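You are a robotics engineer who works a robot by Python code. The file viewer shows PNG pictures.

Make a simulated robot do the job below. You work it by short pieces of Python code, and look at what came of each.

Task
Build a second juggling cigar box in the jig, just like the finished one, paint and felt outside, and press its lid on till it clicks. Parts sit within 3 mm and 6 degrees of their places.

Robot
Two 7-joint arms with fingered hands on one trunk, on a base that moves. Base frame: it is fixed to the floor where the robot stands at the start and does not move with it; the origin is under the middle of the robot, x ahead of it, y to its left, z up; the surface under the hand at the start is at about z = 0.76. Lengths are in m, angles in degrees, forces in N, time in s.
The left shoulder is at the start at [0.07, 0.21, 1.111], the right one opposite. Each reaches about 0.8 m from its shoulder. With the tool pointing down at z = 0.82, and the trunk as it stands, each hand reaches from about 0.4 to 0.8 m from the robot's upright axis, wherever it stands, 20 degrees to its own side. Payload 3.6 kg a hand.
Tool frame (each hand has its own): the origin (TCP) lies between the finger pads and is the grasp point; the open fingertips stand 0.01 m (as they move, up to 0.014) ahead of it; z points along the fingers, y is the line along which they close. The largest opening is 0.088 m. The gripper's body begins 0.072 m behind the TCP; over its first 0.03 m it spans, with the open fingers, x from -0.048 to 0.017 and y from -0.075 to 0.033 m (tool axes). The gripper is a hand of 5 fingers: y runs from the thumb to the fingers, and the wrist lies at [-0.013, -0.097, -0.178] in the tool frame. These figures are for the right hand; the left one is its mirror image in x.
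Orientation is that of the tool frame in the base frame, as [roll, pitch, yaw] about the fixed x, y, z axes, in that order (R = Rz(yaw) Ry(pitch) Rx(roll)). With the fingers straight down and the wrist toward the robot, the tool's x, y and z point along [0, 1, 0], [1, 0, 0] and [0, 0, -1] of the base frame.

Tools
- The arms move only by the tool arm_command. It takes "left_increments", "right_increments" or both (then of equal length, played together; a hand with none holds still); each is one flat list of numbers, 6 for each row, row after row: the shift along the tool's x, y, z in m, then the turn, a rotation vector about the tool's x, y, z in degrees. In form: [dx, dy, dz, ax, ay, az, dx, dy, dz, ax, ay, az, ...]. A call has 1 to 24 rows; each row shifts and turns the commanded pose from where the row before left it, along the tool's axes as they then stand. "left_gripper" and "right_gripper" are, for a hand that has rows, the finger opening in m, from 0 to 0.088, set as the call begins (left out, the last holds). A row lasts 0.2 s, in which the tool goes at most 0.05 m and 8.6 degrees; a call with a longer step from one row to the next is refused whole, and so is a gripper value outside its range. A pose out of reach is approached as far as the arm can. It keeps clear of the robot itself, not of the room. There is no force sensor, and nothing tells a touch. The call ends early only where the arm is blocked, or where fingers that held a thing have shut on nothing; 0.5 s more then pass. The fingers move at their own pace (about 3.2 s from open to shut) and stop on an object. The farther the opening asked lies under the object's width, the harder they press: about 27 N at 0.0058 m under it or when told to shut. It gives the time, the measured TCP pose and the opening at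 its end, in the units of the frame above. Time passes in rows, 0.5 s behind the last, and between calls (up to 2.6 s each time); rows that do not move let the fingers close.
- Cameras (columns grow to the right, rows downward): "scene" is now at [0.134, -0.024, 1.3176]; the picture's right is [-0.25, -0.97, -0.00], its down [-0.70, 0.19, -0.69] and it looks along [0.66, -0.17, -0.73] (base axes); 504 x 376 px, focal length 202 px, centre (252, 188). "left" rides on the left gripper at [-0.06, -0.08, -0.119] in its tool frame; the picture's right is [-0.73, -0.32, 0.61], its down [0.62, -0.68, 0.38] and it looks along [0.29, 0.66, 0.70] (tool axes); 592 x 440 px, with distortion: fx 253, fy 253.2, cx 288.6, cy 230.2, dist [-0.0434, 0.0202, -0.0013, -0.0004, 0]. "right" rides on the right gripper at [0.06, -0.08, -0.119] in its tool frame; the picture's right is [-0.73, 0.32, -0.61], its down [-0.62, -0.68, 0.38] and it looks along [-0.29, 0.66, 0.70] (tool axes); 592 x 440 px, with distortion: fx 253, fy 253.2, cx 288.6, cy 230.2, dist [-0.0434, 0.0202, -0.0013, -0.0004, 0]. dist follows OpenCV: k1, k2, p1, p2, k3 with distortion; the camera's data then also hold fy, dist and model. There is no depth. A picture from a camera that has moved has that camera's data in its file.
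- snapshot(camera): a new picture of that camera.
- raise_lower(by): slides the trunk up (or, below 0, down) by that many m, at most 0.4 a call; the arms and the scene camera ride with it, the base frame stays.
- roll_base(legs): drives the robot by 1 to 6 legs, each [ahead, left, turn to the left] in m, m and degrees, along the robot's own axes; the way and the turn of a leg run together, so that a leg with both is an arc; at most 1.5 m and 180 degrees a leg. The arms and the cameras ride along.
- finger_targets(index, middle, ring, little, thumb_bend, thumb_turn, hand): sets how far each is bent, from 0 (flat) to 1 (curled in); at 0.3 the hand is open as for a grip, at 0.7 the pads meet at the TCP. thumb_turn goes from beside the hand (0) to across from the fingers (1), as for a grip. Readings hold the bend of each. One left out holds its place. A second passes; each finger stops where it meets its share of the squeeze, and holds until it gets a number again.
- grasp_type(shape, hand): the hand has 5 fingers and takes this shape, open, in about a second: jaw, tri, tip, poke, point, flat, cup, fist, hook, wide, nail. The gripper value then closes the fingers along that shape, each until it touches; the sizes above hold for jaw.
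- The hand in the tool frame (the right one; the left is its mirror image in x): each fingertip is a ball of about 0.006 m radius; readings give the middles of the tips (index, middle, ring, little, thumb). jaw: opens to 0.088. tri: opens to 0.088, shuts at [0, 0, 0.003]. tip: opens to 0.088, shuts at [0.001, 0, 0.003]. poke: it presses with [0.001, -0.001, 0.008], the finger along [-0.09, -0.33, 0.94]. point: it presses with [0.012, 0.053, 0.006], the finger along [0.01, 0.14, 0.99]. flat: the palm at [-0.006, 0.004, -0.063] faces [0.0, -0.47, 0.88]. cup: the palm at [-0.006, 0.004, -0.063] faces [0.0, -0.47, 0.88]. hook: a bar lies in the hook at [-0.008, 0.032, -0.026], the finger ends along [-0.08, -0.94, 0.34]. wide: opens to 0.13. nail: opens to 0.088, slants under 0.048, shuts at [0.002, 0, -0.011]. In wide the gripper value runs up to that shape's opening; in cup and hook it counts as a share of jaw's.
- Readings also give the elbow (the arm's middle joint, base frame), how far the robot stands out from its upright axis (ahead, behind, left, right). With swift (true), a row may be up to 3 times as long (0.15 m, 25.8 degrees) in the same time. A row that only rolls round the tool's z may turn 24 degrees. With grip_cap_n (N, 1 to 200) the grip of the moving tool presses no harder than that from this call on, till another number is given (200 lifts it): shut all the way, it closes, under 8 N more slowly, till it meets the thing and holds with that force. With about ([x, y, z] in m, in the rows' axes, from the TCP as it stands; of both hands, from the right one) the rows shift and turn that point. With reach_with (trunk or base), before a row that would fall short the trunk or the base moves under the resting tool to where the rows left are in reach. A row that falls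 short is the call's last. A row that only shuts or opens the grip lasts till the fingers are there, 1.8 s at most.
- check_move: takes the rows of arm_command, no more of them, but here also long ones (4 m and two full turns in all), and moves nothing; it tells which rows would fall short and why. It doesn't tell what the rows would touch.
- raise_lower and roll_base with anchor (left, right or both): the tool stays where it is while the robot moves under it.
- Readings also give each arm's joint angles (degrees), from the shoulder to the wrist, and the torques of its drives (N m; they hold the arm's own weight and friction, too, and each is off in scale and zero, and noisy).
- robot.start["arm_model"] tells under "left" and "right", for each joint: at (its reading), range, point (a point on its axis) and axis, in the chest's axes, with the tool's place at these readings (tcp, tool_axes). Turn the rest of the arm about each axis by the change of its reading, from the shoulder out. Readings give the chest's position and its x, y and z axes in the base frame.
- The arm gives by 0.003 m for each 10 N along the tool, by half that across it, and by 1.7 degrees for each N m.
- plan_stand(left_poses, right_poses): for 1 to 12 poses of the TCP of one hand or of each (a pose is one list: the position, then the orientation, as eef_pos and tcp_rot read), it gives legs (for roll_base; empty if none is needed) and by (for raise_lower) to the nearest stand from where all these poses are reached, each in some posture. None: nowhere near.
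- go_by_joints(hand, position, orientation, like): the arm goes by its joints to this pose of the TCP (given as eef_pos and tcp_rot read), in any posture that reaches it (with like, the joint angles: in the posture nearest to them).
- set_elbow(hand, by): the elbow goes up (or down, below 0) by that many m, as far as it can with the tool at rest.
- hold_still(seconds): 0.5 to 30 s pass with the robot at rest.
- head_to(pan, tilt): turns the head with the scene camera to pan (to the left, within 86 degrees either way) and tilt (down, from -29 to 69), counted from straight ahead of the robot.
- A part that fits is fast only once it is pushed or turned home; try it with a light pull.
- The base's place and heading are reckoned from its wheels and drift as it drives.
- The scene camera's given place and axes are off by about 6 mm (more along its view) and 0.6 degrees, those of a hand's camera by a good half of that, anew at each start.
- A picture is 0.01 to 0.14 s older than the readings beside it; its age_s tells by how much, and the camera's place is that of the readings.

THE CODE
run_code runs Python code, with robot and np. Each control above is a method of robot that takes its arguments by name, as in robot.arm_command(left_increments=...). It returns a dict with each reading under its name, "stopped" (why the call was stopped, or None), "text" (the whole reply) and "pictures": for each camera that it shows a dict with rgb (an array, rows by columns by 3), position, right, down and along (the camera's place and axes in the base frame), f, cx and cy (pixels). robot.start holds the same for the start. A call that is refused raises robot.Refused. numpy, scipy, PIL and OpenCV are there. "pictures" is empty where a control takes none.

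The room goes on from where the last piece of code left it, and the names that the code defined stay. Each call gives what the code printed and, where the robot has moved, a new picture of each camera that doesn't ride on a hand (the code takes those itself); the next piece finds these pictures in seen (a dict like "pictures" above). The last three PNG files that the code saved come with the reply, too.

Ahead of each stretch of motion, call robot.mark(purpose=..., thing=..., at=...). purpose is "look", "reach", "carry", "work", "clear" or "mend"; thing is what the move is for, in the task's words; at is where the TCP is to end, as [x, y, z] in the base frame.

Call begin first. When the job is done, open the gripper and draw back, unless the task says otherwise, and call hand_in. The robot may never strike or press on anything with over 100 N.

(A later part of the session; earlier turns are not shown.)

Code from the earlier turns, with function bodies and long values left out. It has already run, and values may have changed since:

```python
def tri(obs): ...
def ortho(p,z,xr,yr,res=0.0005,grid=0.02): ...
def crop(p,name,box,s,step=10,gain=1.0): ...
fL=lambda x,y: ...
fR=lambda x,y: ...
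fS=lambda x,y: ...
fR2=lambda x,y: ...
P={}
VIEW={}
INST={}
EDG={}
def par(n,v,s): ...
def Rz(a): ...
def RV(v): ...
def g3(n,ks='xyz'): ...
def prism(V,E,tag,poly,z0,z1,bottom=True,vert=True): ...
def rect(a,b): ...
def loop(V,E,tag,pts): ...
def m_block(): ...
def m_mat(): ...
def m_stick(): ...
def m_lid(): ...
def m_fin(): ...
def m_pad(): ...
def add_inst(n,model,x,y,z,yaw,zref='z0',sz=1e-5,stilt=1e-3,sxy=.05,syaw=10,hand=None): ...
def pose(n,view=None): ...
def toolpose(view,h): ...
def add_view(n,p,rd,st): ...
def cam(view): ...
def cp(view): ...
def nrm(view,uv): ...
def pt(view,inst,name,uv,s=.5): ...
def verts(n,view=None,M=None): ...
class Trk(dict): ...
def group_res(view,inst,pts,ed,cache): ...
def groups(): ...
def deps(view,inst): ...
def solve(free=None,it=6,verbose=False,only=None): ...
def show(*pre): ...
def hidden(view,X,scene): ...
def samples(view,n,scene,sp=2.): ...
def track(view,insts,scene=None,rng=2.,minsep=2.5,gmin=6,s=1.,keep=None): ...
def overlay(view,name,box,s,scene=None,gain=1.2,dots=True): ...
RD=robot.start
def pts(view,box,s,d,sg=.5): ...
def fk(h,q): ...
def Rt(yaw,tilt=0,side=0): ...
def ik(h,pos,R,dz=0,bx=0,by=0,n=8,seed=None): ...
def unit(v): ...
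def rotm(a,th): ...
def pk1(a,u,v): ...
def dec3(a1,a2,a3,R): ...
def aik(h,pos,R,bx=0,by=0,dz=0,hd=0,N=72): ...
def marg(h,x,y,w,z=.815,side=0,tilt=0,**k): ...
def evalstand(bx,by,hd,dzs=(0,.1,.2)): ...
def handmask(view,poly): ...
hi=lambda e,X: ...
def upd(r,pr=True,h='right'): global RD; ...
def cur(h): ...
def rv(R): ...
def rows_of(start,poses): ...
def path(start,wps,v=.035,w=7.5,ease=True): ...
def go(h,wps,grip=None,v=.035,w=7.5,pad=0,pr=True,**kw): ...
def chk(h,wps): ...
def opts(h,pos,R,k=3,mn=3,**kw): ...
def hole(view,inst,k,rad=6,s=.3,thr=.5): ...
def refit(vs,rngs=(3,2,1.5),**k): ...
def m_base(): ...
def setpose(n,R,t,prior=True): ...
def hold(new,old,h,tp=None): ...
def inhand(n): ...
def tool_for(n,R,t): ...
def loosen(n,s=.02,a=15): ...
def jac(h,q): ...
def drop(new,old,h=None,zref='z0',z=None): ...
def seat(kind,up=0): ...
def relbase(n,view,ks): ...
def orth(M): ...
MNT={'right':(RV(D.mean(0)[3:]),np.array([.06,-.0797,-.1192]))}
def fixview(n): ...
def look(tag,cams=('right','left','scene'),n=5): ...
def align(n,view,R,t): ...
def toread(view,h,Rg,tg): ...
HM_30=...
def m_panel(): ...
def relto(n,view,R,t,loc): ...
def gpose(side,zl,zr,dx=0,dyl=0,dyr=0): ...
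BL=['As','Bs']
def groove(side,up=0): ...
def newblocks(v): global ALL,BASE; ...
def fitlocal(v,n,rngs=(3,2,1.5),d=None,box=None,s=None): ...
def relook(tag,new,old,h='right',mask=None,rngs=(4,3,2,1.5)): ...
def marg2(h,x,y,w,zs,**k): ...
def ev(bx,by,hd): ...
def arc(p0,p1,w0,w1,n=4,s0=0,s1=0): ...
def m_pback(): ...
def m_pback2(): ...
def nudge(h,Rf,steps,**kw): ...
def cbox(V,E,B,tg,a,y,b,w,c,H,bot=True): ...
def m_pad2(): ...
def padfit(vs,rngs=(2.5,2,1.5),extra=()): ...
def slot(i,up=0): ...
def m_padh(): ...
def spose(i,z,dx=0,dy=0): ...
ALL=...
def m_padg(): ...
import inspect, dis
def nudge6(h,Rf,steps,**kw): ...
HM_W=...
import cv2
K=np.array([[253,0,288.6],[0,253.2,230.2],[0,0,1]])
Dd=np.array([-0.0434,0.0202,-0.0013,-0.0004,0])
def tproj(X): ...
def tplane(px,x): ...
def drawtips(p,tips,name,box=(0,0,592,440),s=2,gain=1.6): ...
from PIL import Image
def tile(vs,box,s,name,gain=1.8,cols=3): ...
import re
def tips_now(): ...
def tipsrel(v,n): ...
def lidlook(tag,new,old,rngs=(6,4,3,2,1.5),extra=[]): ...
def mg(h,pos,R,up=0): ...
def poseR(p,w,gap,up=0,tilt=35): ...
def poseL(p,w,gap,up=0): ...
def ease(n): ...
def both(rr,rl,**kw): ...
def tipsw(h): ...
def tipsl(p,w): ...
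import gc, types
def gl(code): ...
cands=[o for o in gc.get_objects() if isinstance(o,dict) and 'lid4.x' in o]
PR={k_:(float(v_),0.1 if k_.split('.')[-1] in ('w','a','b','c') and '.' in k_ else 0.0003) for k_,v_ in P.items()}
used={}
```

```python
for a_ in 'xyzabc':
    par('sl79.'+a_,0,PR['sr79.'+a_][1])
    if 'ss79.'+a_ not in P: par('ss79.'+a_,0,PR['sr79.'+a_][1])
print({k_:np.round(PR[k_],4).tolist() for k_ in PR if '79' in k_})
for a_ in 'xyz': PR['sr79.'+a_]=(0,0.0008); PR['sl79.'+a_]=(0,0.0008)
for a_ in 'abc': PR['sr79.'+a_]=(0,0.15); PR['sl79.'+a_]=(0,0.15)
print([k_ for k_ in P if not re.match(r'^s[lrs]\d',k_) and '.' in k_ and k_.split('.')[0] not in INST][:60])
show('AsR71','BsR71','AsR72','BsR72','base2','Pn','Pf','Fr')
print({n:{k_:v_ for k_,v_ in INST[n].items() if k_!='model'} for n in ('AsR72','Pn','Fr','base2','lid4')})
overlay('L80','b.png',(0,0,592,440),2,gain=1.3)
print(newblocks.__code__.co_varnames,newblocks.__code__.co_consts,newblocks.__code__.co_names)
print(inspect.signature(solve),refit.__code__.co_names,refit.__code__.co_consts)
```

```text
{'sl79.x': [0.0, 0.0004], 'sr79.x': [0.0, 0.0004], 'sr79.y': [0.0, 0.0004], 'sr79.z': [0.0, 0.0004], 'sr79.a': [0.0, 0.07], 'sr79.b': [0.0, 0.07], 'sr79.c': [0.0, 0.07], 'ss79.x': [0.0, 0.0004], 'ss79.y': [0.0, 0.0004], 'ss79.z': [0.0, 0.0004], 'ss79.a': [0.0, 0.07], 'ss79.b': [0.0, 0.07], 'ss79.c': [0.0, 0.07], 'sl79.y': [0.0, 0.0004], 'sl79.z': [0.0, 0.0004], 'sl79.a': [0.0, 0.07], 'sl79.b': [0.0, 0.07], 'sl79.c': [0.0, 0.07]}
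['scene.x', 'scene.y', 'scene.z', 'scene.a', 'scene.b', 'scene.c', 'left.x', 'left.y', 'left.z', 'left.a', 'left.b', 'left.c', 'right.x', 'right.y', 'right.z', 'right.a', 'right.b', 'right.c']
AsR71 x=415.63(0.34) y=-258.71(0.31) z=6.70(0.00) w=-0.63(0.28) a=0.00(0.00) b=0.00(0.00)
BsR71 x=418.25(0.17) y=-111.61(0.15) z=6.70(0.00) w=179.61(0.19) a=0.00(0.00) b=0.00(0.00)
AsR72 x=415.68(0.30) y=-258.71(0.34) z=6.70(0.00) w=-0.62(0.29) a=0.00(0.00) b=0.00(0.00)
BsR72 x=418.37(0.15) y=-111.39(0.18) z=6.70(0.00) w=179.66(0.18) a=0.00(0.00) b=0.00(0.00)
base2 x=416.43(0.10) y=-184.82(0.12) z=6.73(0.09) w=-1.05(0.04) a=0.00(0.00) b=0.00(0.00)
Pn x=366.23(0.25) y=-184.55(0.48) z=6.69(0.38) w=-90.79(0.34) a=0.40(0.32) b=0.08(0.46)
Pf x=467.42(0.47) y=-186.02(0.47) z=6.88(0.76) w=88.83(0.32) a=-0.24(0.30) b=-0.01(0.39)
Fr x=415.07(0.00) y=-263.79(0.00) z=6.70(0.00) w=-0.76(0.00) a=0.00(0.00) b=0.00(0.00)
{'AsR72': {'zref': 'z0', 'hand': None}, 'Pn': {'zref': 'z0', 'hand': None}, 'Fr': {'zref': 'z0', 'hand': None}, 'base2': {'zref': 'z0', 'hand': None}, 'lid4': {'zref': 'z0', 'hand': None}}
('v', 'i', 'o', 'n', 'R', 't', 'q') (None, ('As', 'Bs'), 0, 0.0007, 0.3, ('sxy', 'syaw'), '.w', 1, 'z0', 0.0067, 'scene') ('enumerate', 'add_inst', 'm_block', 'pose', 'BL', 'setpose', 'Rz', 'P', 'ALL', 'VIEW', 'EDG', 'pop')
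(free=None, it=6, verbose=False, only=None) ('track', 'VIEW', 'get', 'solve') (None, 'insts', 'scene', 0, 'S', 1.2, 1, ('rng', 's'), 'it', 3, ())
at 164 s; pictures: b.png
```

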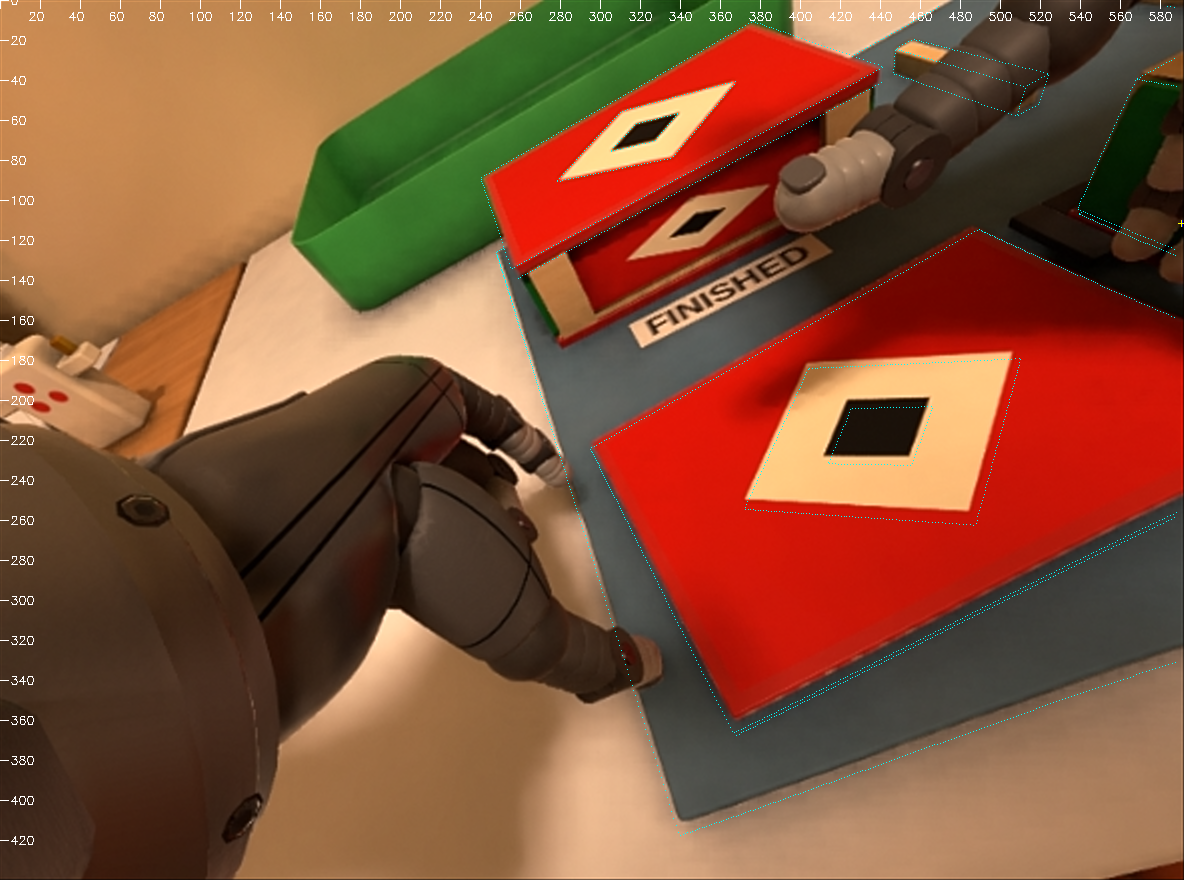

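```python
HML=[(0,205),(75,225),(150,192),(190,172),(225,175),(260,195),(292,235),(280,250),(262,245),(280,300),(335,315),(335,345),(290,358),(200,310),(145,375),(135,440),(0,440)]
handmask('L80',HML); m0=VIEW['L80']['mask'].copy(); print(m0.dtype,m0[300,100],m0[200,450])
def addmask(v,poly):
    a=VIEW[v]['mask'].copy(); handmask(v,poly); b=VIEW[v]['mask']
    VIEW[v]['mask']=np.maximum(a,b) if m0[300,100]>m0[200,450] else np.minimum(a,b)
addmask('L80',[(380,90),(430,55),(490,0),(592,0),(592,150),(545,135),(500,110),(520,50),(470,100),(395,122)])
for a_ in 'xyz': PR['left.'+a_]=(0,0.004)
for a_ in 'abc': PR['left.'+a_]=(P['left.'+a_],0.3)
show('left')
VIEW['L80']['insts']=['mat','lid4','fin']
refit(['L80'],(9,7,5,3,2,1.5),free=lambda k:k.startswith('left.'),only=lambda v:v=='L80')
show('left')
overlay('L80','b.png',(0,0,592,440),2,gain=1.3)
def wproj(v,X):
    Rc,tc=cam(v); return cv2.projectPoints((np.atleast_2d(X)-tc)@Rc,np.zeros(3),np.zeros(3),K,Dd)[0].reshape(-1,2)
def drawballs(v,name,box,s,gain=1.5):
    overlay(v,name,box,s,gain=gain); im=np.array(Image.open(name).convert('RGB')).copy(); Rc,tc=cam(v)
    for h in ('left','right'):
        R,t=cur(h)
        for c in t+np.array(RD[h+'_fingertips'])@R.T:
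            d=c-tc
            if d@Rc[:,2]<0.03: continue
            d/=np.linalg.norm(d); a=np.cross(d,[0,0,1.]); a/=np.linalg.norm(a); b=np.cross(d,a)
            for u in wproj(v,np.array([c+0.006*(np.cos(t_)*a+np.sin(t_)*b) for t_ in np.linspace(0,6.28,30)])):
                if abs(u).max()<2000: cv2.circle(im,(int((u[0]-box[0]+.5)*s),int((u[1]-box[1]+.5)*s)),1,(255,255,0),-1)
    Image.fromarray(im).save(name)
drawballs('L80','b.png',(0,0,592,440),2,1.3)
drawballs('R80','a.png',(0,0,592,440),2,1.3)
```

```text
uint8 1 0
left x=-0.30(1.01) y=-2.50(1.01) z=-4.00(0.86) a=-0.46(0.12) b=0.22(0.13) c=-0.05(0.10)
Traceback (most recent call last):
  File "code135", line 11, in <module>
    refit(['L80'],(9,7,5,3,2,1.5),free=lambda k:k.startswith('left.'),only=lambda v:v=='L80')
    ~~~~~^^^^^^^^^^^^^^^^^^^^^^^^^^^^^^^^^^^^^^^^^^^^^^^^^^^^^^^^^^^^^^^^^^^^^^^^^^^^^^^^^^^^
  File "code13", line 15, in refit
    solve(it=3,**k)
    ~~~~~^^^^^^^^^^
TypeError: <lambda>() takes 1 positional argument but 2 were given
at 164 s; pictures: none, as the robot has not moved
```

```python
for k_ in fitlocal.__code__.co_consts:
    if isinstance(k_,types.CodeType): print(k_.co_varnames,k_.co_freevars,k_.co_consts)
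refit(['L80'],(9,7,5,3,2,1.5),free=lambda k:k.startswith('left.'),only=lambda v,n:v=='L80')
show('left')
def wproj(v,X):
    Rc,tc=cam(v); return cv2.projectPoints((np.atleast_2d(X)-tc)@Rc,np.zeros(3),np.zeros(3),K,Dd)[0].reshape(-1,2)
def drawballs(v,name,box,s,gain=1.5):
    overlay(v,name,box,s,gain=gain); im=np.array(Image.open(name).convert('RGB')).copy(); Rc,tc=cam(v)
    for h in ('left','right'):
        R,t=cur(h)
        for c in t+np.array(RD[h+'_fingertips'])@R.T:
            d=c-tc
            if d@Rc[:,2]<0.03: continue
            d/=np.linalg.norm(d); a=np.cross(d,[0,0,1.]); a/=np.linalg.norm(a); b=np.cross(d,a)
            for u in wproj(v,np.array([c+0.006*(np.cos(t_)*a+np.sin(t_)*b) for t_ in np.linspace(0,6.28,30)])):
                if abs(u).max()<2000: cv2.circle(im,(int((u[0]-box[0]+.5)*s),int((u[1]-box[1]+.5)*s)),1,(255,255,0),-1)
    Image.fromarray(im).save(name)
drawballs('L80','b.png',(0,0,592,440),2,1.3)
drawballs('R80','a.png',(0,0,592,440),2,1.3)
```

```text
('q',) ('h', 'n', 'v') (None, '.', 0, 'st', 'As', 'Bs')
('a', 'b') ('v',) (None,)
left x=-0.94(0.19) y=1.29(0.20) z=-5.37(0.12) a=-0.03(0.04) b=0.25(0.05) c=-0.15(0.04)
at 164 s; pictures: b.png, a.png
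```

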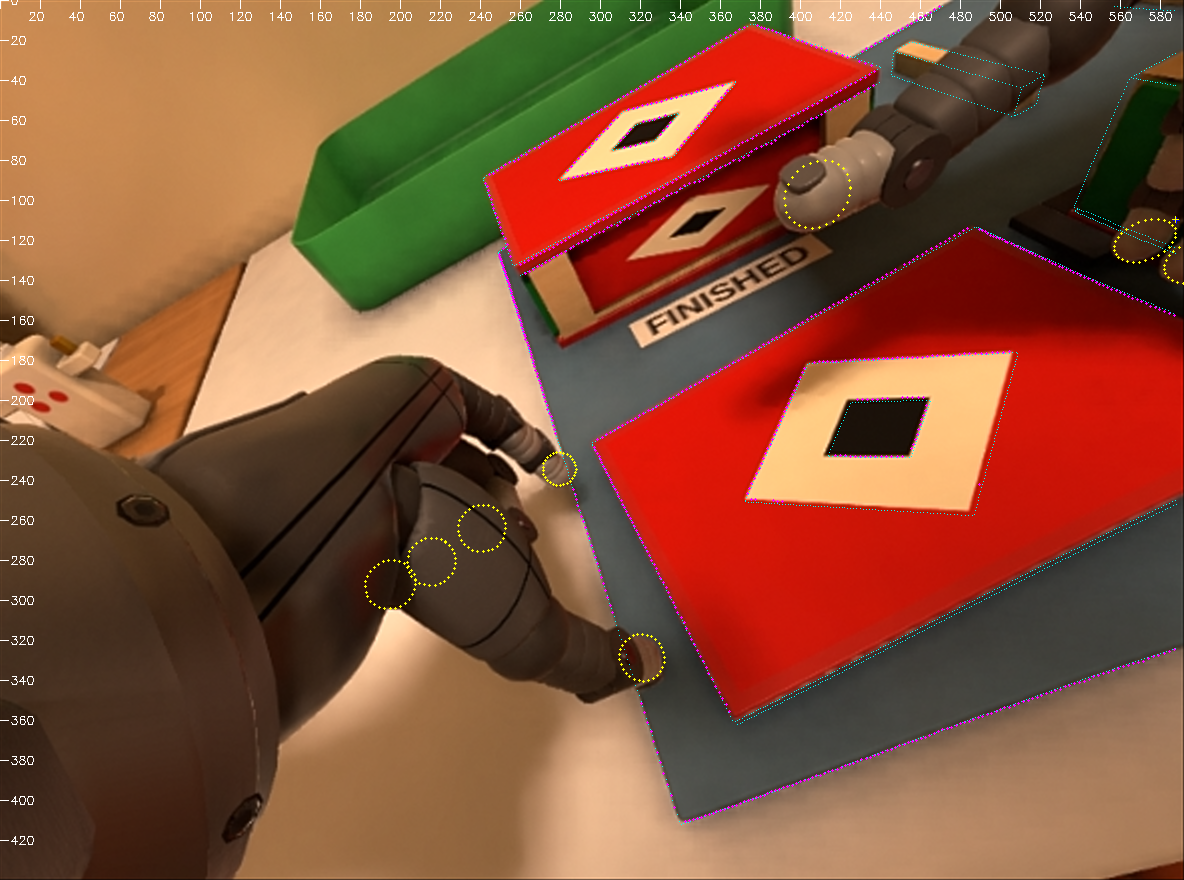

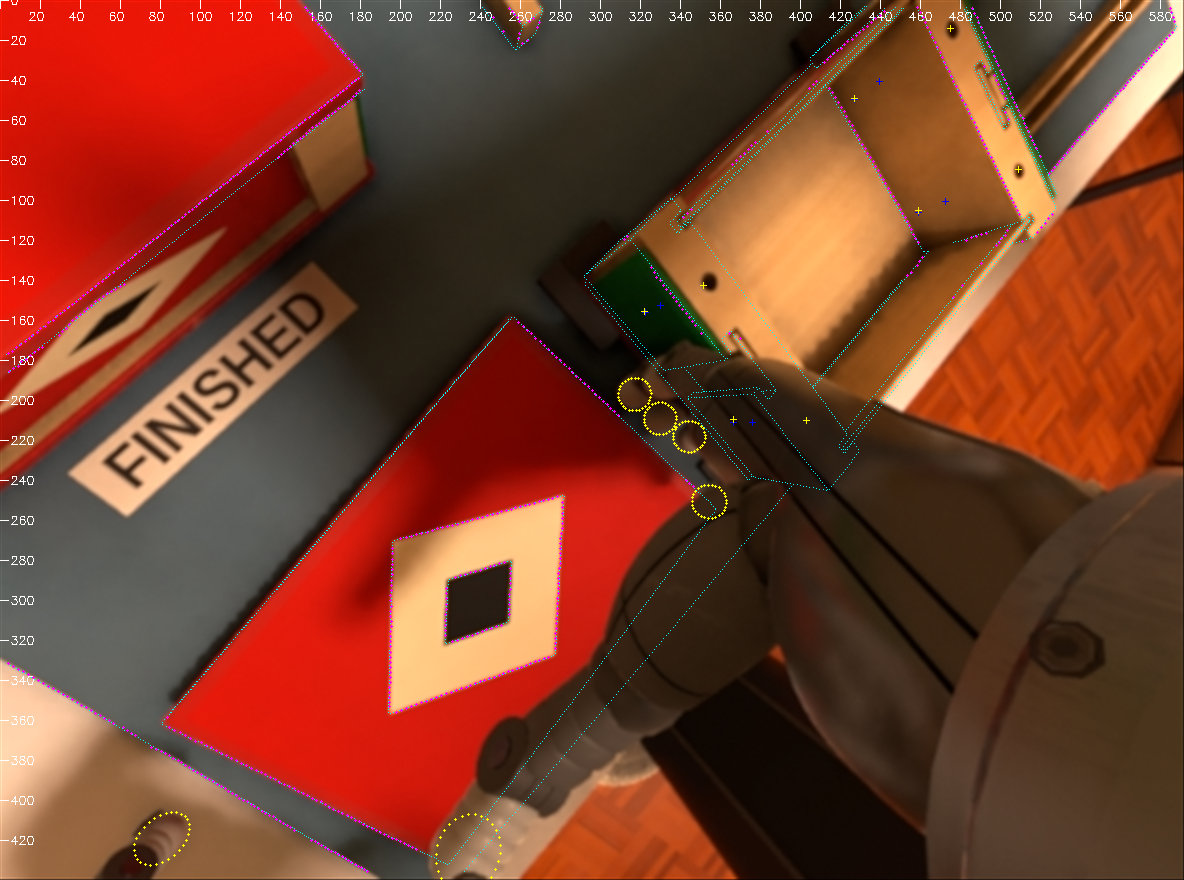

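```python
def addFl():
    R_,t_=slot(1,0)
    add_inst('Fl',INST['Fr']['model'],t_[0],t_[1],0.0067,np.degrees(np.arctan2(R_[1,0],R_[0,0])),sxy=0.0015,syaw=0.5)
addFl()
if 'Fl' not in ALL: ALL.append('Fl')
if 'lid' in ALL: ALL.remove('lid')
VIEW['R80']['scene']=ALL+['lid4']; newblocks('R80'); print(ALL,BL,VIEW['R80']['scene'])
VIEW['R80']['insts']=['mat','fin','lid4','s1','Pn','Pf','Fr','Fl']+BL
for n in BL+['Pn','Pf','Fr','Fl']:
    for a_ in 'xy': PR[n+'.'+a_]=(P[n+'.'+a_],0.002)
    PR[n+'.w']=(P[n+'.w'],0.4)
mov=set(BL+['Pn','Pf','Fr','Fl'])
fr=lambda k:k.startswith('sr79') or (k.split('.')[0] in mov and k[-1] in 'xyw')
for k_ in [k_ for k_ in EDG if k_[0]=='R80']: EDG.pop(k_)
refit(['R80'],(4,3,2,1.5),free=fr,only=lambda v,n:v=='R80')
show(*BL,'Fl','Fr','Pn','Pf','sr79')
overlay('R80','a.png',(270,0,540,230),5,gain=1.3)
```

```text
['base2', 'mat', 's1', 's2', 'fin', 'AsR80', 'BsR80', 'Pn', 'Pf', 'Fr', 'Fl'] ['AsR80', 'BsR80'] ['base2', 'mat', 's1', 's2', 'fin', 'AsR80', 'BsR80', 'Pn', 'Pf', 'Fr', 'Fl', 'lid4']
AsR80 x=414.97(0.46) y=-259.01(0.23) z=6.70(0.00) w=-0.99(0.24) a=0.00(0.00) b=0.00(0.00)
BsR80 x=417.57(0.30) y=-113.33(0.27) z=6.70(0.00) w=179.55(0.36) a=0.00(0.00) b=0.00(0.00)
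Fl x=417.51(0.28) y=-109.87(0.29) z=6.70(0.00) w=179.48(0.37) a=0.00(0.00) b=0.00(0.00)
Fr x=415.11(2.00) y=-260.48(0.57) z=6.70(0.00) w=-0.76(0.40) a=0.00(0.00) b=0.00(0.00)
Pn x=362.62(0.19) y=-184.49(2.00) z=6.69(0.38) w=-90.87(0.23) a=0.40(0.32) b=0.08(0.46)
Pf x=468.89(0.16) y=-186.04(2.00) z=6.88(0.76) w=89.09(0.17) a=-0.24(0.30) b=-0.01(0.39)
sr79 x=-0.31(0.08) y=-0.42(0.08) z=-0.03(0.07) a=0.16(0.03) b=-0.07(0.07) c=-0.05(0.02)
at 164 s; pictures: a.png
```

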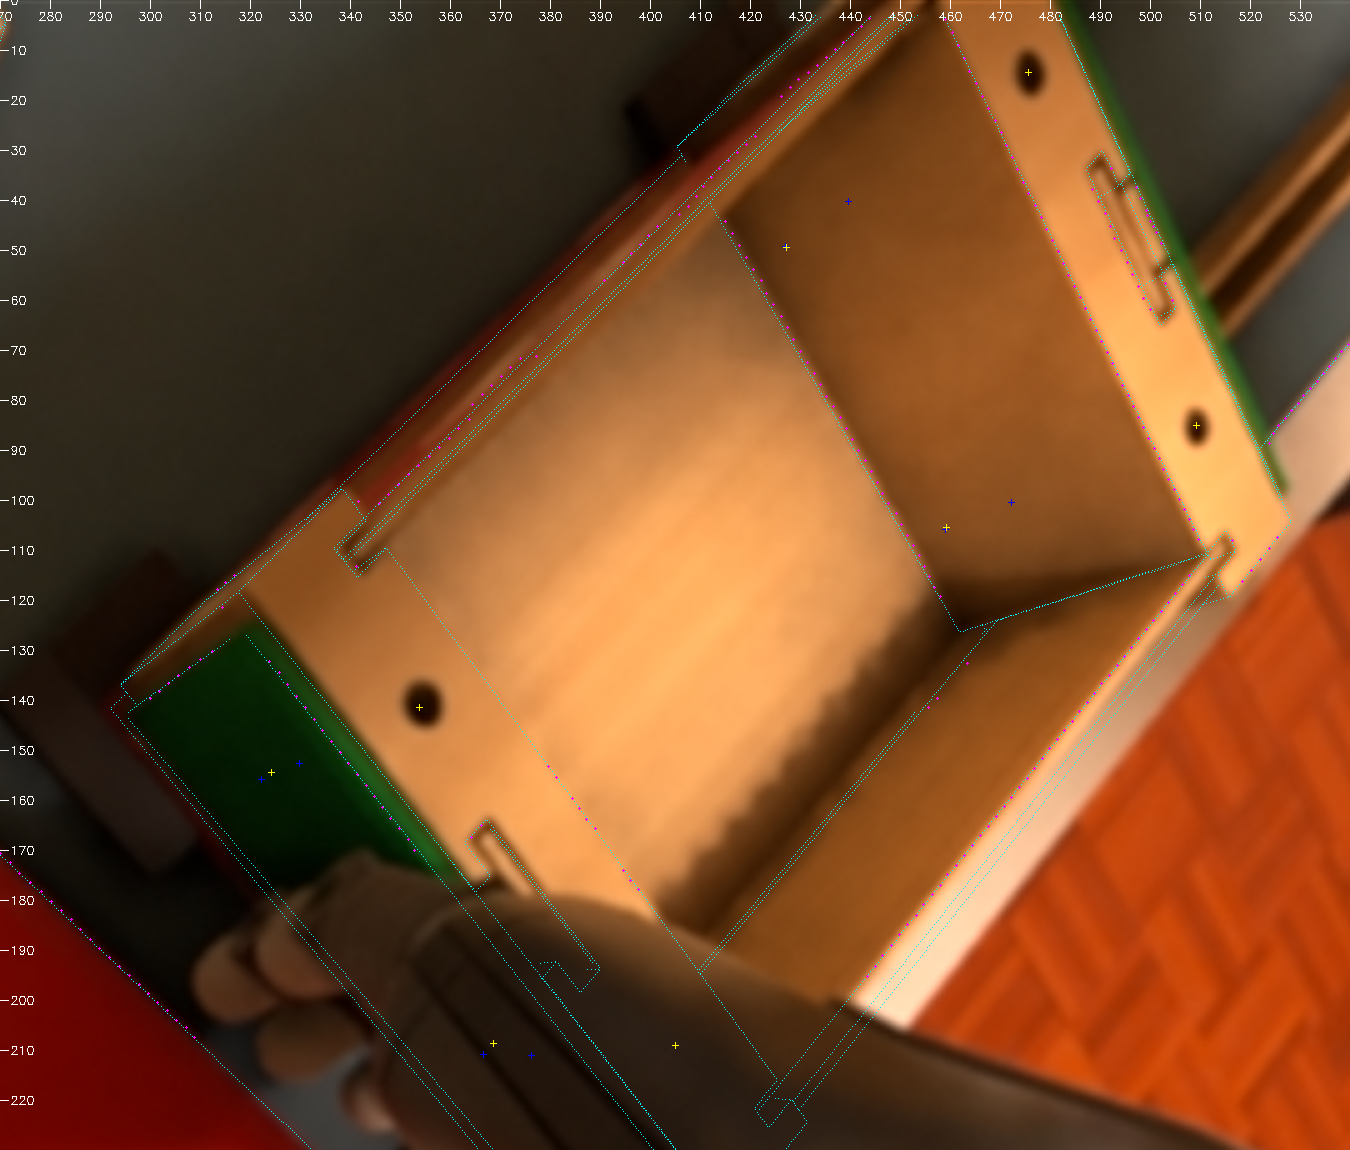

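```python
VIEW['L80']['scene']=['base2','mat','lid4','BsR71','AsR71']
overlay('L80','a.png',(492,10,592,150),8,gain=2.2)
VIEW['S80']['scene']=['base2','mat','lid4','BsR71','AsR71','fin']
overlay('S80','b.png',(215,205,325,295),11,gain=1.3)
for n in ('AsR71','BsR71'):
    R_,t_=pose(n); print(n,[np.round(t_+R_@np.array([s_*0.031,0,0.0433]),4) for s_ in (-1,1)])
def wray(v,px):
    Rc,tc=cam(v); u=cv2.undistortPoints(np.array([[px]],float),K,Dd).ravel(); d=Rc@np.array([u[0],u[1],1]); return tc,d/np.linalg.norm(d)
def wz(v,px,z):
    o,d=wray(v,px); return o+d*(z-o[2])/d[2]
print(cam('R80')[1])
for px in [(354.2,140.3),(475.5,14.2),(509.0,84.8)]: print(np.round(wz('R80',px,0.8208),4))
```

```text
AsR71 [array([ 0.3846, -0.2584,  0.8209]), array([ 0.4466, -0.2591,  0.8209])]
BsR71 [array([ 0.4492, -0.1118,  0.8209]), array([ 0.3872, -0.1114,  0.8209])]
[ 0.4846 -0.0175  0.9669]
[ 0.4488 -0.1143  0.8208]
[ 0.4462 -0.2596  0.8208]
[ 0.3843 -0.2585  0.8208]
at 164 s; pictures: a.png, b.png
```

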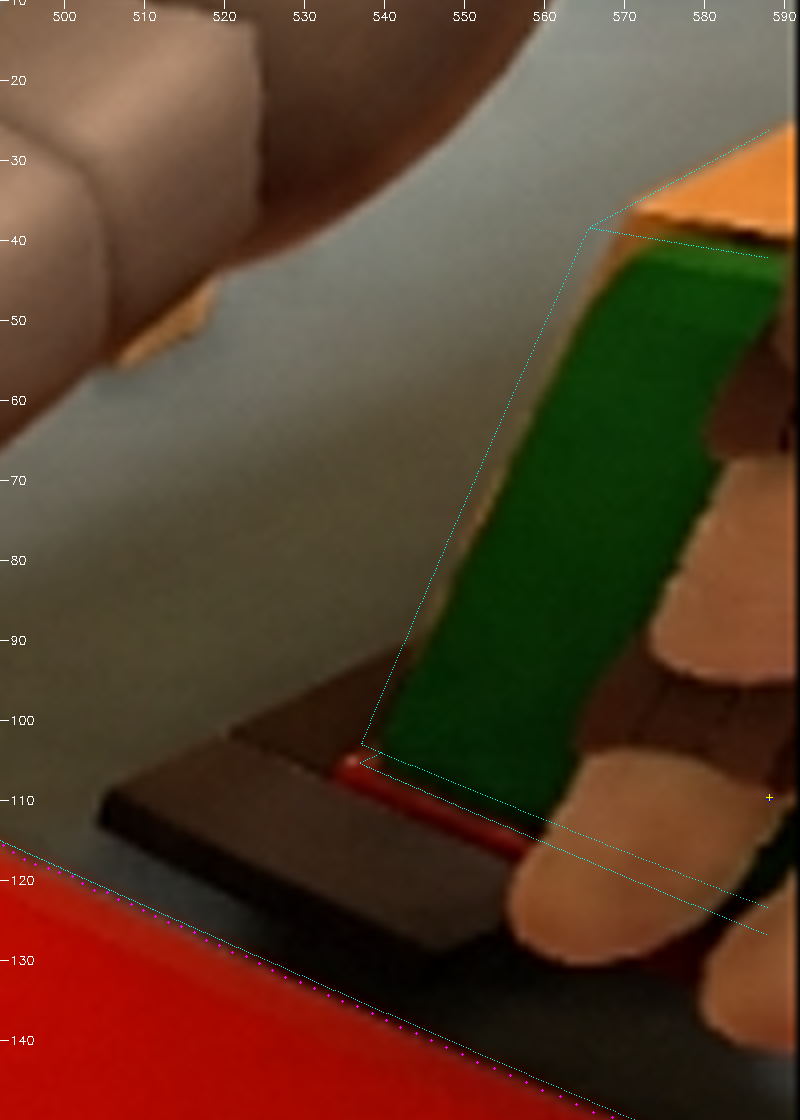

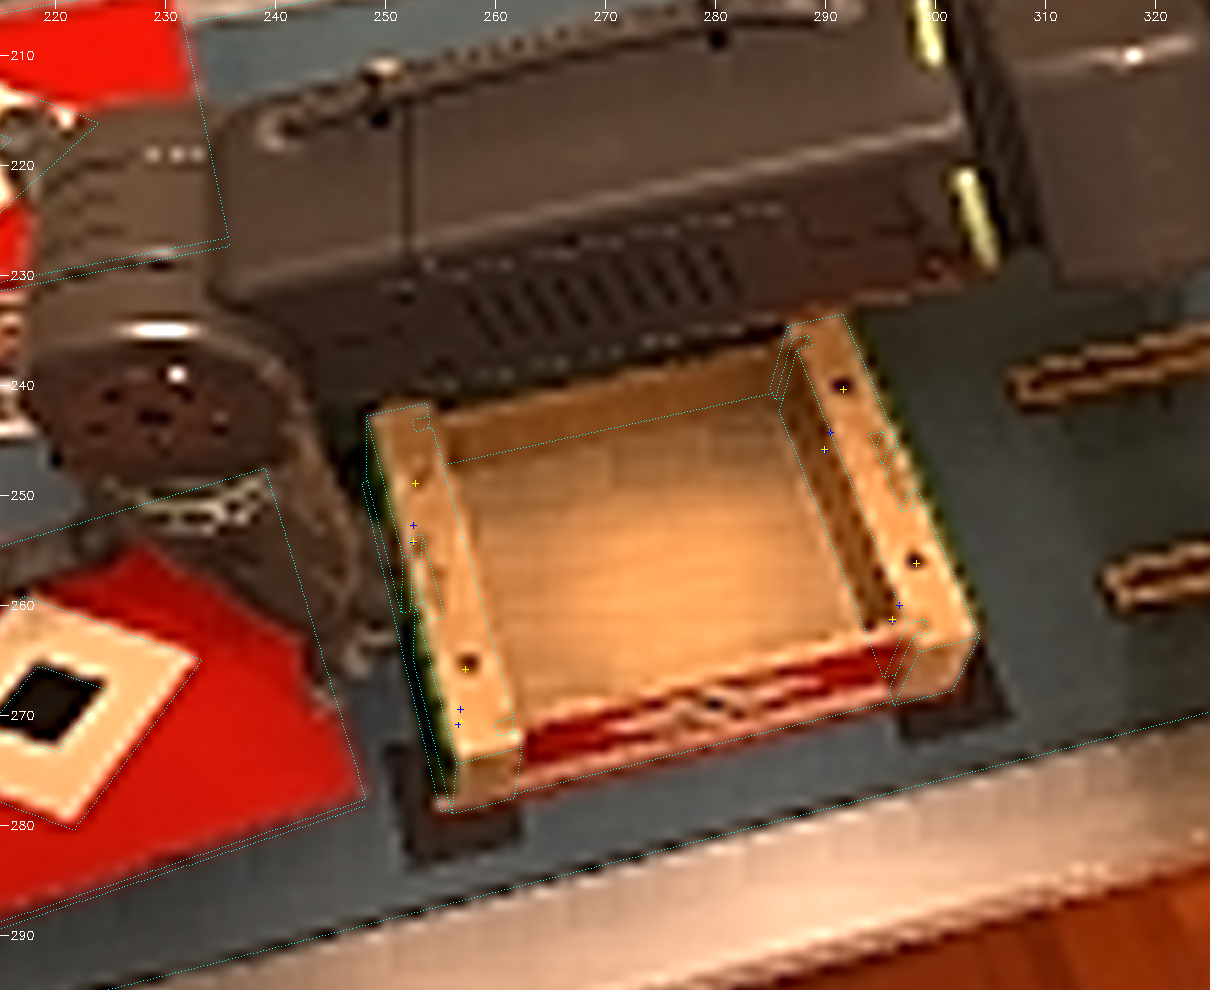

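```python
def slackfit(v,insts,rngs=(4,3,2,1.5)):
    st=VIEW[v]['st']; pre=('sr' if v[0]=='R' else 'sl')+str(st)+'.'
    if pre+'x' not in P: pre=str(st)+'.'
    for a_ in 'xyz': PR[pre+a_]=(0,0.0005)
    for a_ in 'abc': PR[pre+a_]=(0,0.09)
    for k_ in [k_ for k_ in EDG if k_[0]==v]: EDG.pop(k_)
    VIEW[v]['insts']=insts
    refit([v],rngs,free=lambda k:k.startswith(pre),only=lambda a,b:a==v)
print(VIEW['R73']['st'])
def darkc(v,px,rad=6):
    g=VIEW[v]['f32'][...,0].astype(float); x0,y0=int(round(px[0])),int(round(px[1]))
    for it in range(2):
        w=g[y0-rad:y0+rad+1,x0-rad:x0+rad+1]; hi_=np.percentile(w,85); lo=w.min(); a=np.clip((hi_-w)/(hi_-lo)-0.35,0,0.4)
        yy,xx=np.mgrid[y0-rad:y0+rad+1,x0-rad:x0+rad+1]; c=((a*xx).sum()/a.sum(),(a*yy).sum()/a.sum()); x0,y0=int(round(c[0])),int(round(c[1]))
    return c
handmask('R73',HM_30); VIEW['R73']['scene']=['mat','lid2','s1','s2','base2','AsR71','BsR71','Pn','Pf','Fr']
setpose('lid2',*pose('lid'))
slackfit('R73',['mat','lid2','s1','s2','AsR71'])
for v,px in [('R73',(243.5,237.5)),('R78',(450,413)),('R77',(450,413)),('R80',(354.2,140.3))]:
    c=darkc(v,px,7 if v!='R78' and v!='R77' else 4); print(v,np.round(c,1),np.round(wz(v,c,0.8208),4),np.round(cam(v)[1],3))
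for i,v in enumerate(('R73','R74','R78')):
    VIEW[v]['scene']=['mat','base2','AsR71','BsR71']
overlay('R73','a.png',(150,180,320,330),6,gain=1.6)
overlay('R74','b.png',(320,310,470,440),6,gain=1.6)
overlay('R78','c.png',(370,340,480,440),8,gain=1.6)
```

```text
{'left': 'sl73', 'right': 'sr73', 'scene': 'ss73'}
R73 [243.8 237.6] [ 0.4484 -0.1124  0.8208] [ 0.5   -0.025  0.936]
R78 [449.1 410.6] [ 0.4055 -0.1072  0.8208] [0.347 0.072 0.909]
R77 [449.5 411.4] [ 0.4061 -0.1078  0.8208] [0.348 0.072 0.909]
R80 [354.5 140.8] [ 0.4484 -0.1142  0.8208] [ 0.485 -0.018  0.967]
at 164 s; pictures: a.png, b.png, c.png
```

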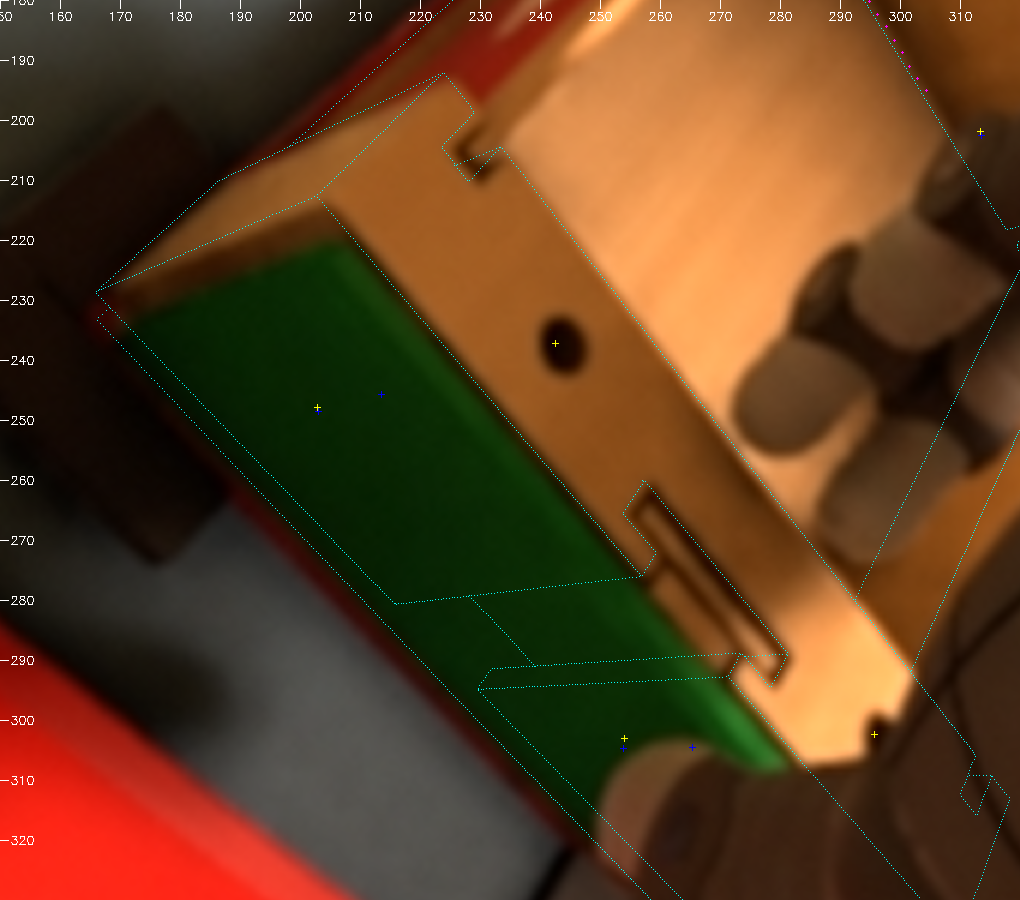

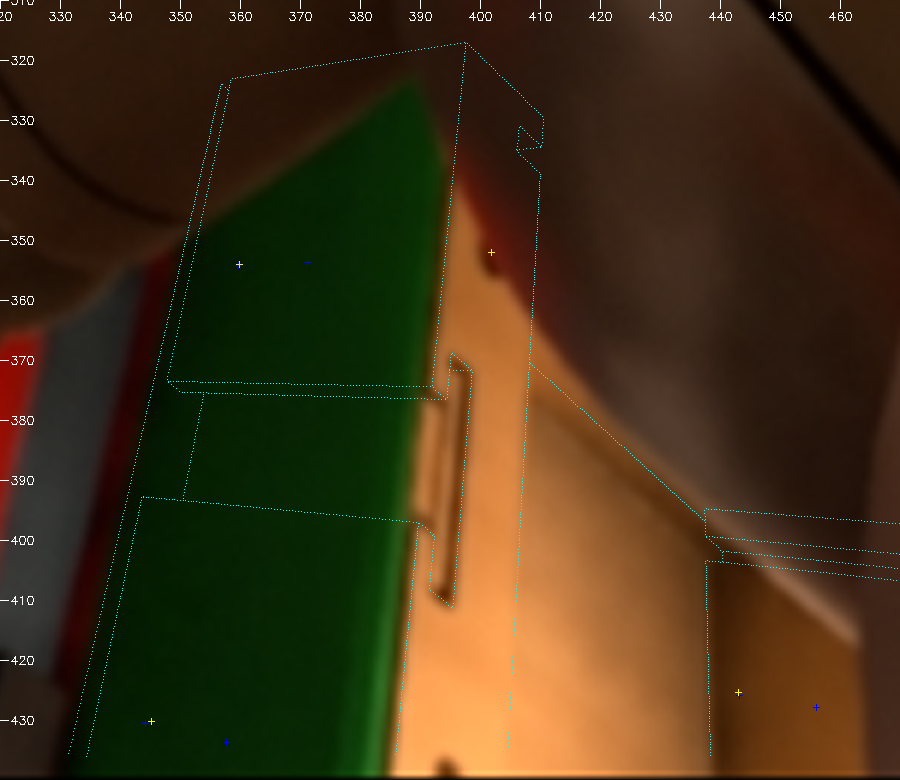

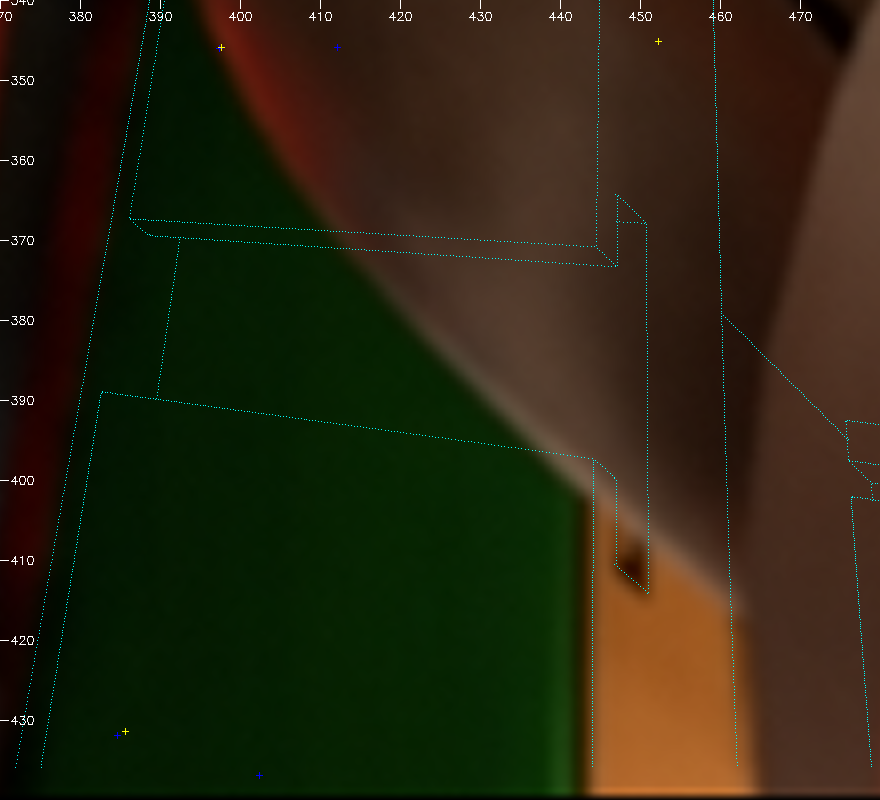

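```python
tL=np.array([0.4213,0.0162,0.7832]); wL=3.8
def moveboth(WR,WL,check=False,**kw):
    rr=rows_of(cur('right'),WR); rl=rows_of(cur('left'),WL)
    if check: return robot.check_move(right_increments=[float(x) for x in rr],left_increments=[float(x) for x in rl])['text']
    return both(rr,rl,**kw)
WR=[poseR(tL,wL,g,u,t) for g,u,t in [(0.0012,0.0145,32),(0.0006,0.012,28.5),(0.0006,0.008,27),(0.0006,0.003,27),(0.0004,0.0,27),(-0.001,-0.0005,27)]]
WL=[poseL(tL,wL,g,u) for g,u in [(0.007,0.019),(0.007,0.014),(0.006,0.008),(0.005,0.003),(0.004,0.0),(0.003,-0.0005)]]
c=moveboth(WR,WL,True); print(c[:200])
if c.startswith('every'):
    moveboth(WR,WL); tipsl(tL,wL)
    look('81',('right','left','scene'))
    handmask('R81',HM_W); VIEW['R81']['scene']=ALL+['lid4']
    slackfit('R81',['mat','fin','s1',BL[0]])
    R_,t_=pose('BsR71'); px=wproj('R81',t_+R_@np.array([-0.031,0,0.0433]))[0]; c=darkc('R81',px,8); print(px,c,wz('R81',c,0.8208))
    VIEW['L81']['scene']=ALL+['lid4']
    drawballs('L81','b.png',(0,0,592,440),2,1.3)
    drawballs('R81','a.png',(0,0,592,440),2,1.3)
```

```text
every row is in reach
left fingertips at the last pose, as now bent (base frame): [[0.452, 0.117, 0.78], [0.41, 0.133, 0.819], [0.407, 0.148, 0.821], [0.405, 0.158, 0.824], [0.378, 0.113, 0.78]]
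right
t 165.9 stopped None right [0.4257, -0.0087, 0.8011] [-153.0, 0.2, 3.6] w 0.1266 
  q [62.8, 12.9, -108.5, 81.9, 62.0, -73.5, 166.6] tau [17.53, -1.12, 3.66, 1.37, -0.21, -0.13, 0.02] chest [0.0038, 0.0025, 1.2914]
t 165.9 stopped None left [0.4148, 0.1165, 0.7815] [179.9, 15.6, 93.9] w 0.0619 
  q [56.8, 39.9, -118.5, 102.6, -6.3, -50.2, 127.7] tau [9.59, 1.25, 3.65, 2.41, -0.14, -0.09, 0.1] chest [0.0038, 0.0025, 1.2914]
right [[6.5, -94.1, -3.7], [-6.4, -93.8, -3.6], [-19.8, -95.9, -1.6], [-34.4, -76.6, 10.8], [3.3, 31.7, 62.0]]
left [[36.7, 99.8, -4.0], [-2.8, 117.7, 35.4], [-5.3, 132.8, 36.7], [-7.4, 143.6, 39.4], [-37.1, 99.5, -4.1]]
[369.8483 129.6815] (np.float64(369.5092016694077), np.float64(129.5019368139256)) [ 0.4495 -0.1117  0.8208]
at 166 s; pictures: scene, b.png, a.png
```

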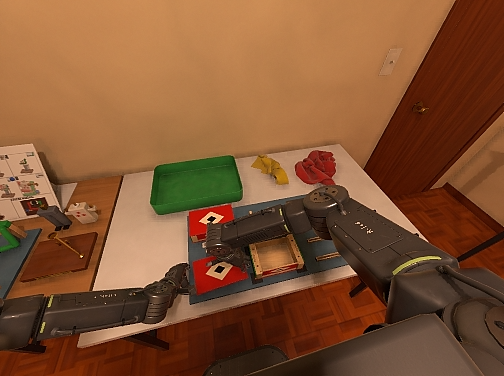

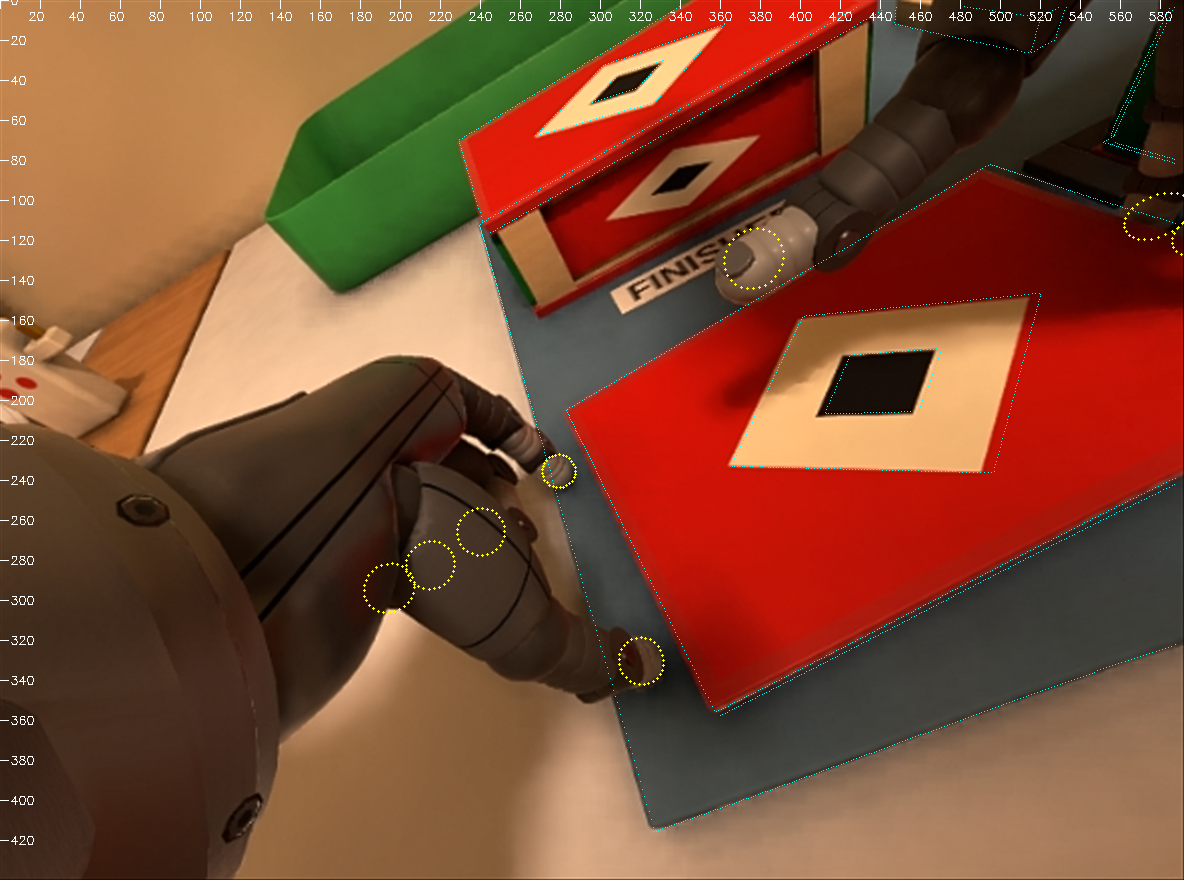

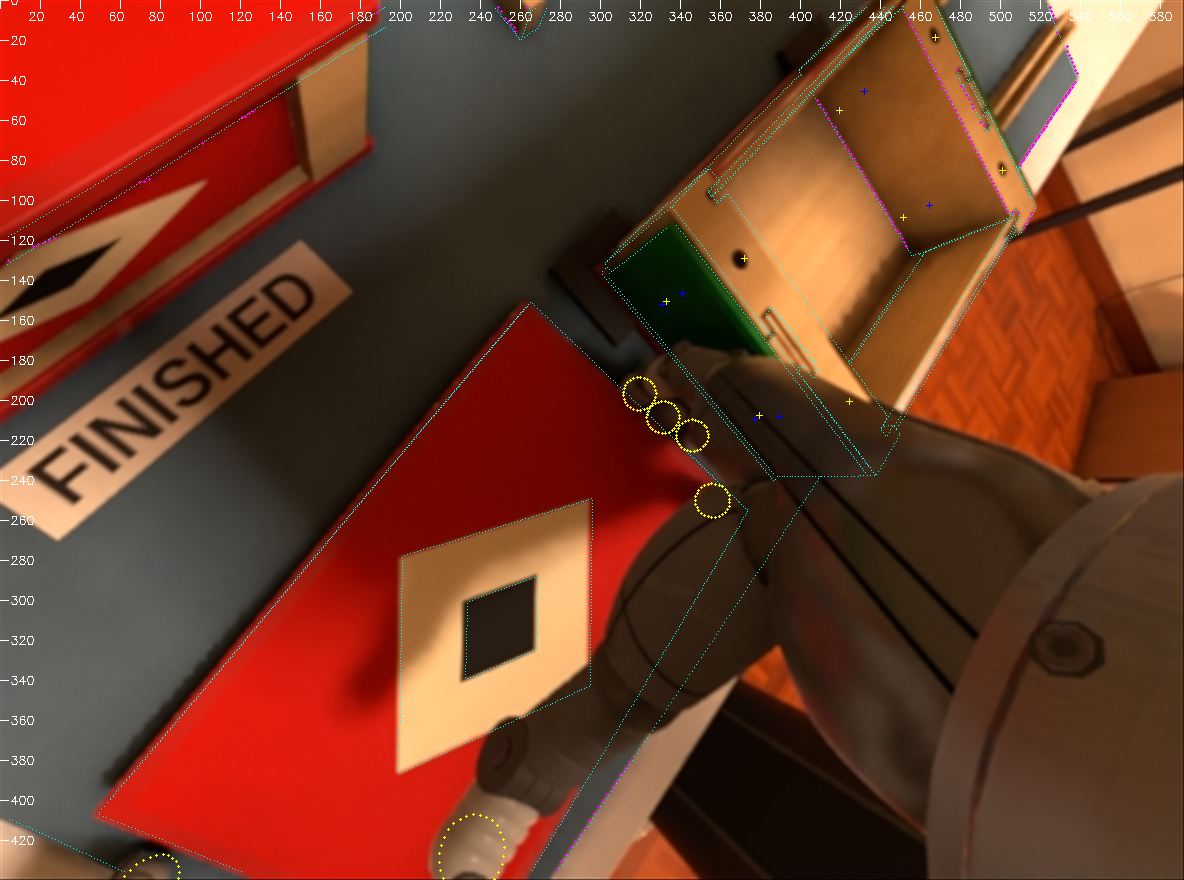

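```python
ALL[:]=[n for n in ALL if n not in BL]+['AsR71','BsR71']; BL[:]=['AsR71','BsR71']
addFl(); P['Pn.x']=0.36623; P['Pf.x']=0.46742; P['Pf.w']=88.83; P['Fr.y']=-0.26379
def nudge2(Rf,SR,SL,**kw):
    out={}
    for h,S in (('right',SR),('left',SL)):
        R_,t_=cur(h); rows=[]
        for d in S:
            d=list(d)+[0]*(6-len(d)); rows+=list(R_.T@Rf@np.array(d[:3])/1000)+list(R_.T@Rf@np.array(d[3:],float))
        out[h]=rows
    return both(out['right'],out['left'],**kw)
ft0={h:np.array(RD[h+'_fingertips']) for h in ('left','right')}; tp0={h:cur(h)[1] for h in ('left','right')}
nudge2(Rz(wL),[(0,1.5,0)]*4,[(0,-1.375,0)]*4)
tipsl(tL,wL)
for h in ft0: print(h,np.round((np.array(RD[h+'_fingertips'])-ft0[h])*1000,1).tolist(),np.round((cur(h)[1]-tp0[h])*1000,1))
HML2=[(350,115),(400,85),(440,30),(450,0),(592,0),(592,135),(555,125),(520,45),(470,100),(420,140),(365,160)]
def look2(tag,new,old,rngs=(6,4,3,2,1.5),d=(0,0,0),dw=0,extra=[],stat=('mat','fin','s1','s2')):
    look(tag,('right','left','scene')); vr,vl='R'+tag,'L'+tag
    handmask(vr,HM_W); addmask(vr,[(30,440),(50,395),(120,395),(120,440)]); handmask(vl,HML); addmask(vl,HML2)
    R_,t_=pose(old); add_inst(new,INST['lid']['model'],0,0,0,0); setpose(new,Rz(dw)@R_,t_+np.array(d)); loosen(new,0.01,5)
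    for v in (vr,vl,'S'+tag):
        VIEW[v]['scene']=ALL+[new]; VIEW[v]['insts']=list(stat)+[new]+list(extra)
    pres=(VIEW[vr]['st']['right']+'.',VIEW[vl]['st']['left']+'.')
    for pre in pres:
        for a_ in 'xyz': PR[pre+a_]=(0,0.0006)
        for a_ in 'abc': PR[pre+a_]=(0,0.12)
    refit([vr,vl],rngs,free=lambda k:k.startswith(pres+(new+'.',)),only=lambda a,b:a in (vr,vl))
    show(new,pres[0][:-1],pres[1][:-1])
    R_,t_=pose(new)
    for h,v in (('right',vr),('left',vl)):
        Rh_,th_=toolpose(v,h); print(h,np.round((th_+np.array(RD[h+'_fingertips'])@Rh_.T-t_)@R_*1000,1)[[0,1,2,3] if h=='right' else [0,4]].tolist())
look2('82','lid5','lid4',d=(0,0.004,0),extra=BL)
drawballs('L82','b.png',(0,0,592,440),2,1.3)
drawballs('R82','a.png',(0,0,592,440),2,1.3)
```

```text
t 167.1 stopped None right [0.4251, -0.002, 0.8001] [-153.1, 0.2, 3.6] w 0.1279 
  q [62.6, 11.8, -108.3, 80.9, 62.1, -73.9, 166.7] tau [18.23, -2.48, 4.3, 1.45, -0.09, 0.28, -0.02] chest [0.0037, 0.0026, 1.2914]
t 167.1 stopped None left [0.4157, 0.1113, 0.7818] [179.9, 15.6, 93.9] w 0.0615 
  q [56.7, 39.2, -118.2, 102.4, -5.7, -50.8, 127.4] tau [9.32, -0.42, 5.08, 3.11, -0.42, 0.26, 0.16] chest [0.0037, 0.0026, 1.2914]
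right [[7.1, -87.8, -3.7], [-7.5, -89.5, -5.5], [-19.9, -89.2, -2.5], [-34.5, -69.9, 9.9], [3.1, 38.5, 60.9]]
left [[37.4, 95.6, -3.9], [-2.3, 112.5, 35.7], [-4.7, 127.6, 37.0], [-6.8, 138.4, 39.7], [-36.9, 96.2, -3.8]]
left [[1.0, 0.2, -0.1], [0.0, 0.0, 0.0], [0.0, 0.0, 0.0], [0.0, 0.0, 0.0], [1.9, -0.3, -0.5]] [ 0.9 -5.2  0.3]
right [[0.7, 0.0, -0.9], [-1.0, 2.6, -0.2], [0.0, 0.0, 0.0], [0.0, 0.0, 0.0], [0.0, 0.0, 0.0]] [-0.6  6.7 -1. ]
lid5 x=421.12(0.06) y=19.07(0.10) z=13.29(0.14) w=4.20(0.07) a=0.52(0.10) b=-0.05(0.14)
sr82 x=-0.04(0.06) y=-0.77(0.09) z=0.31(0.07) a=0.08(0.02) b=0.23(0.07) c=-0.01(0.02)
sl82 x=-0.87(0.05) y=-0.83(0.10) z=0.80(0.17) a=0.01(0.06) b=0.04(0.05) c=0.15(0.03)
right [[6.5, -91.6, -3.5], [-8.2, -93.2, -5.1], [-20.5, -92.8, -2.1], [-34.9, -73.3, 10.3]]
left [[37.4, 91.5, -4.8], [-36.8, 92.5, -4.6]]
at 167 s; pictures: scene, b.png, a.png
```

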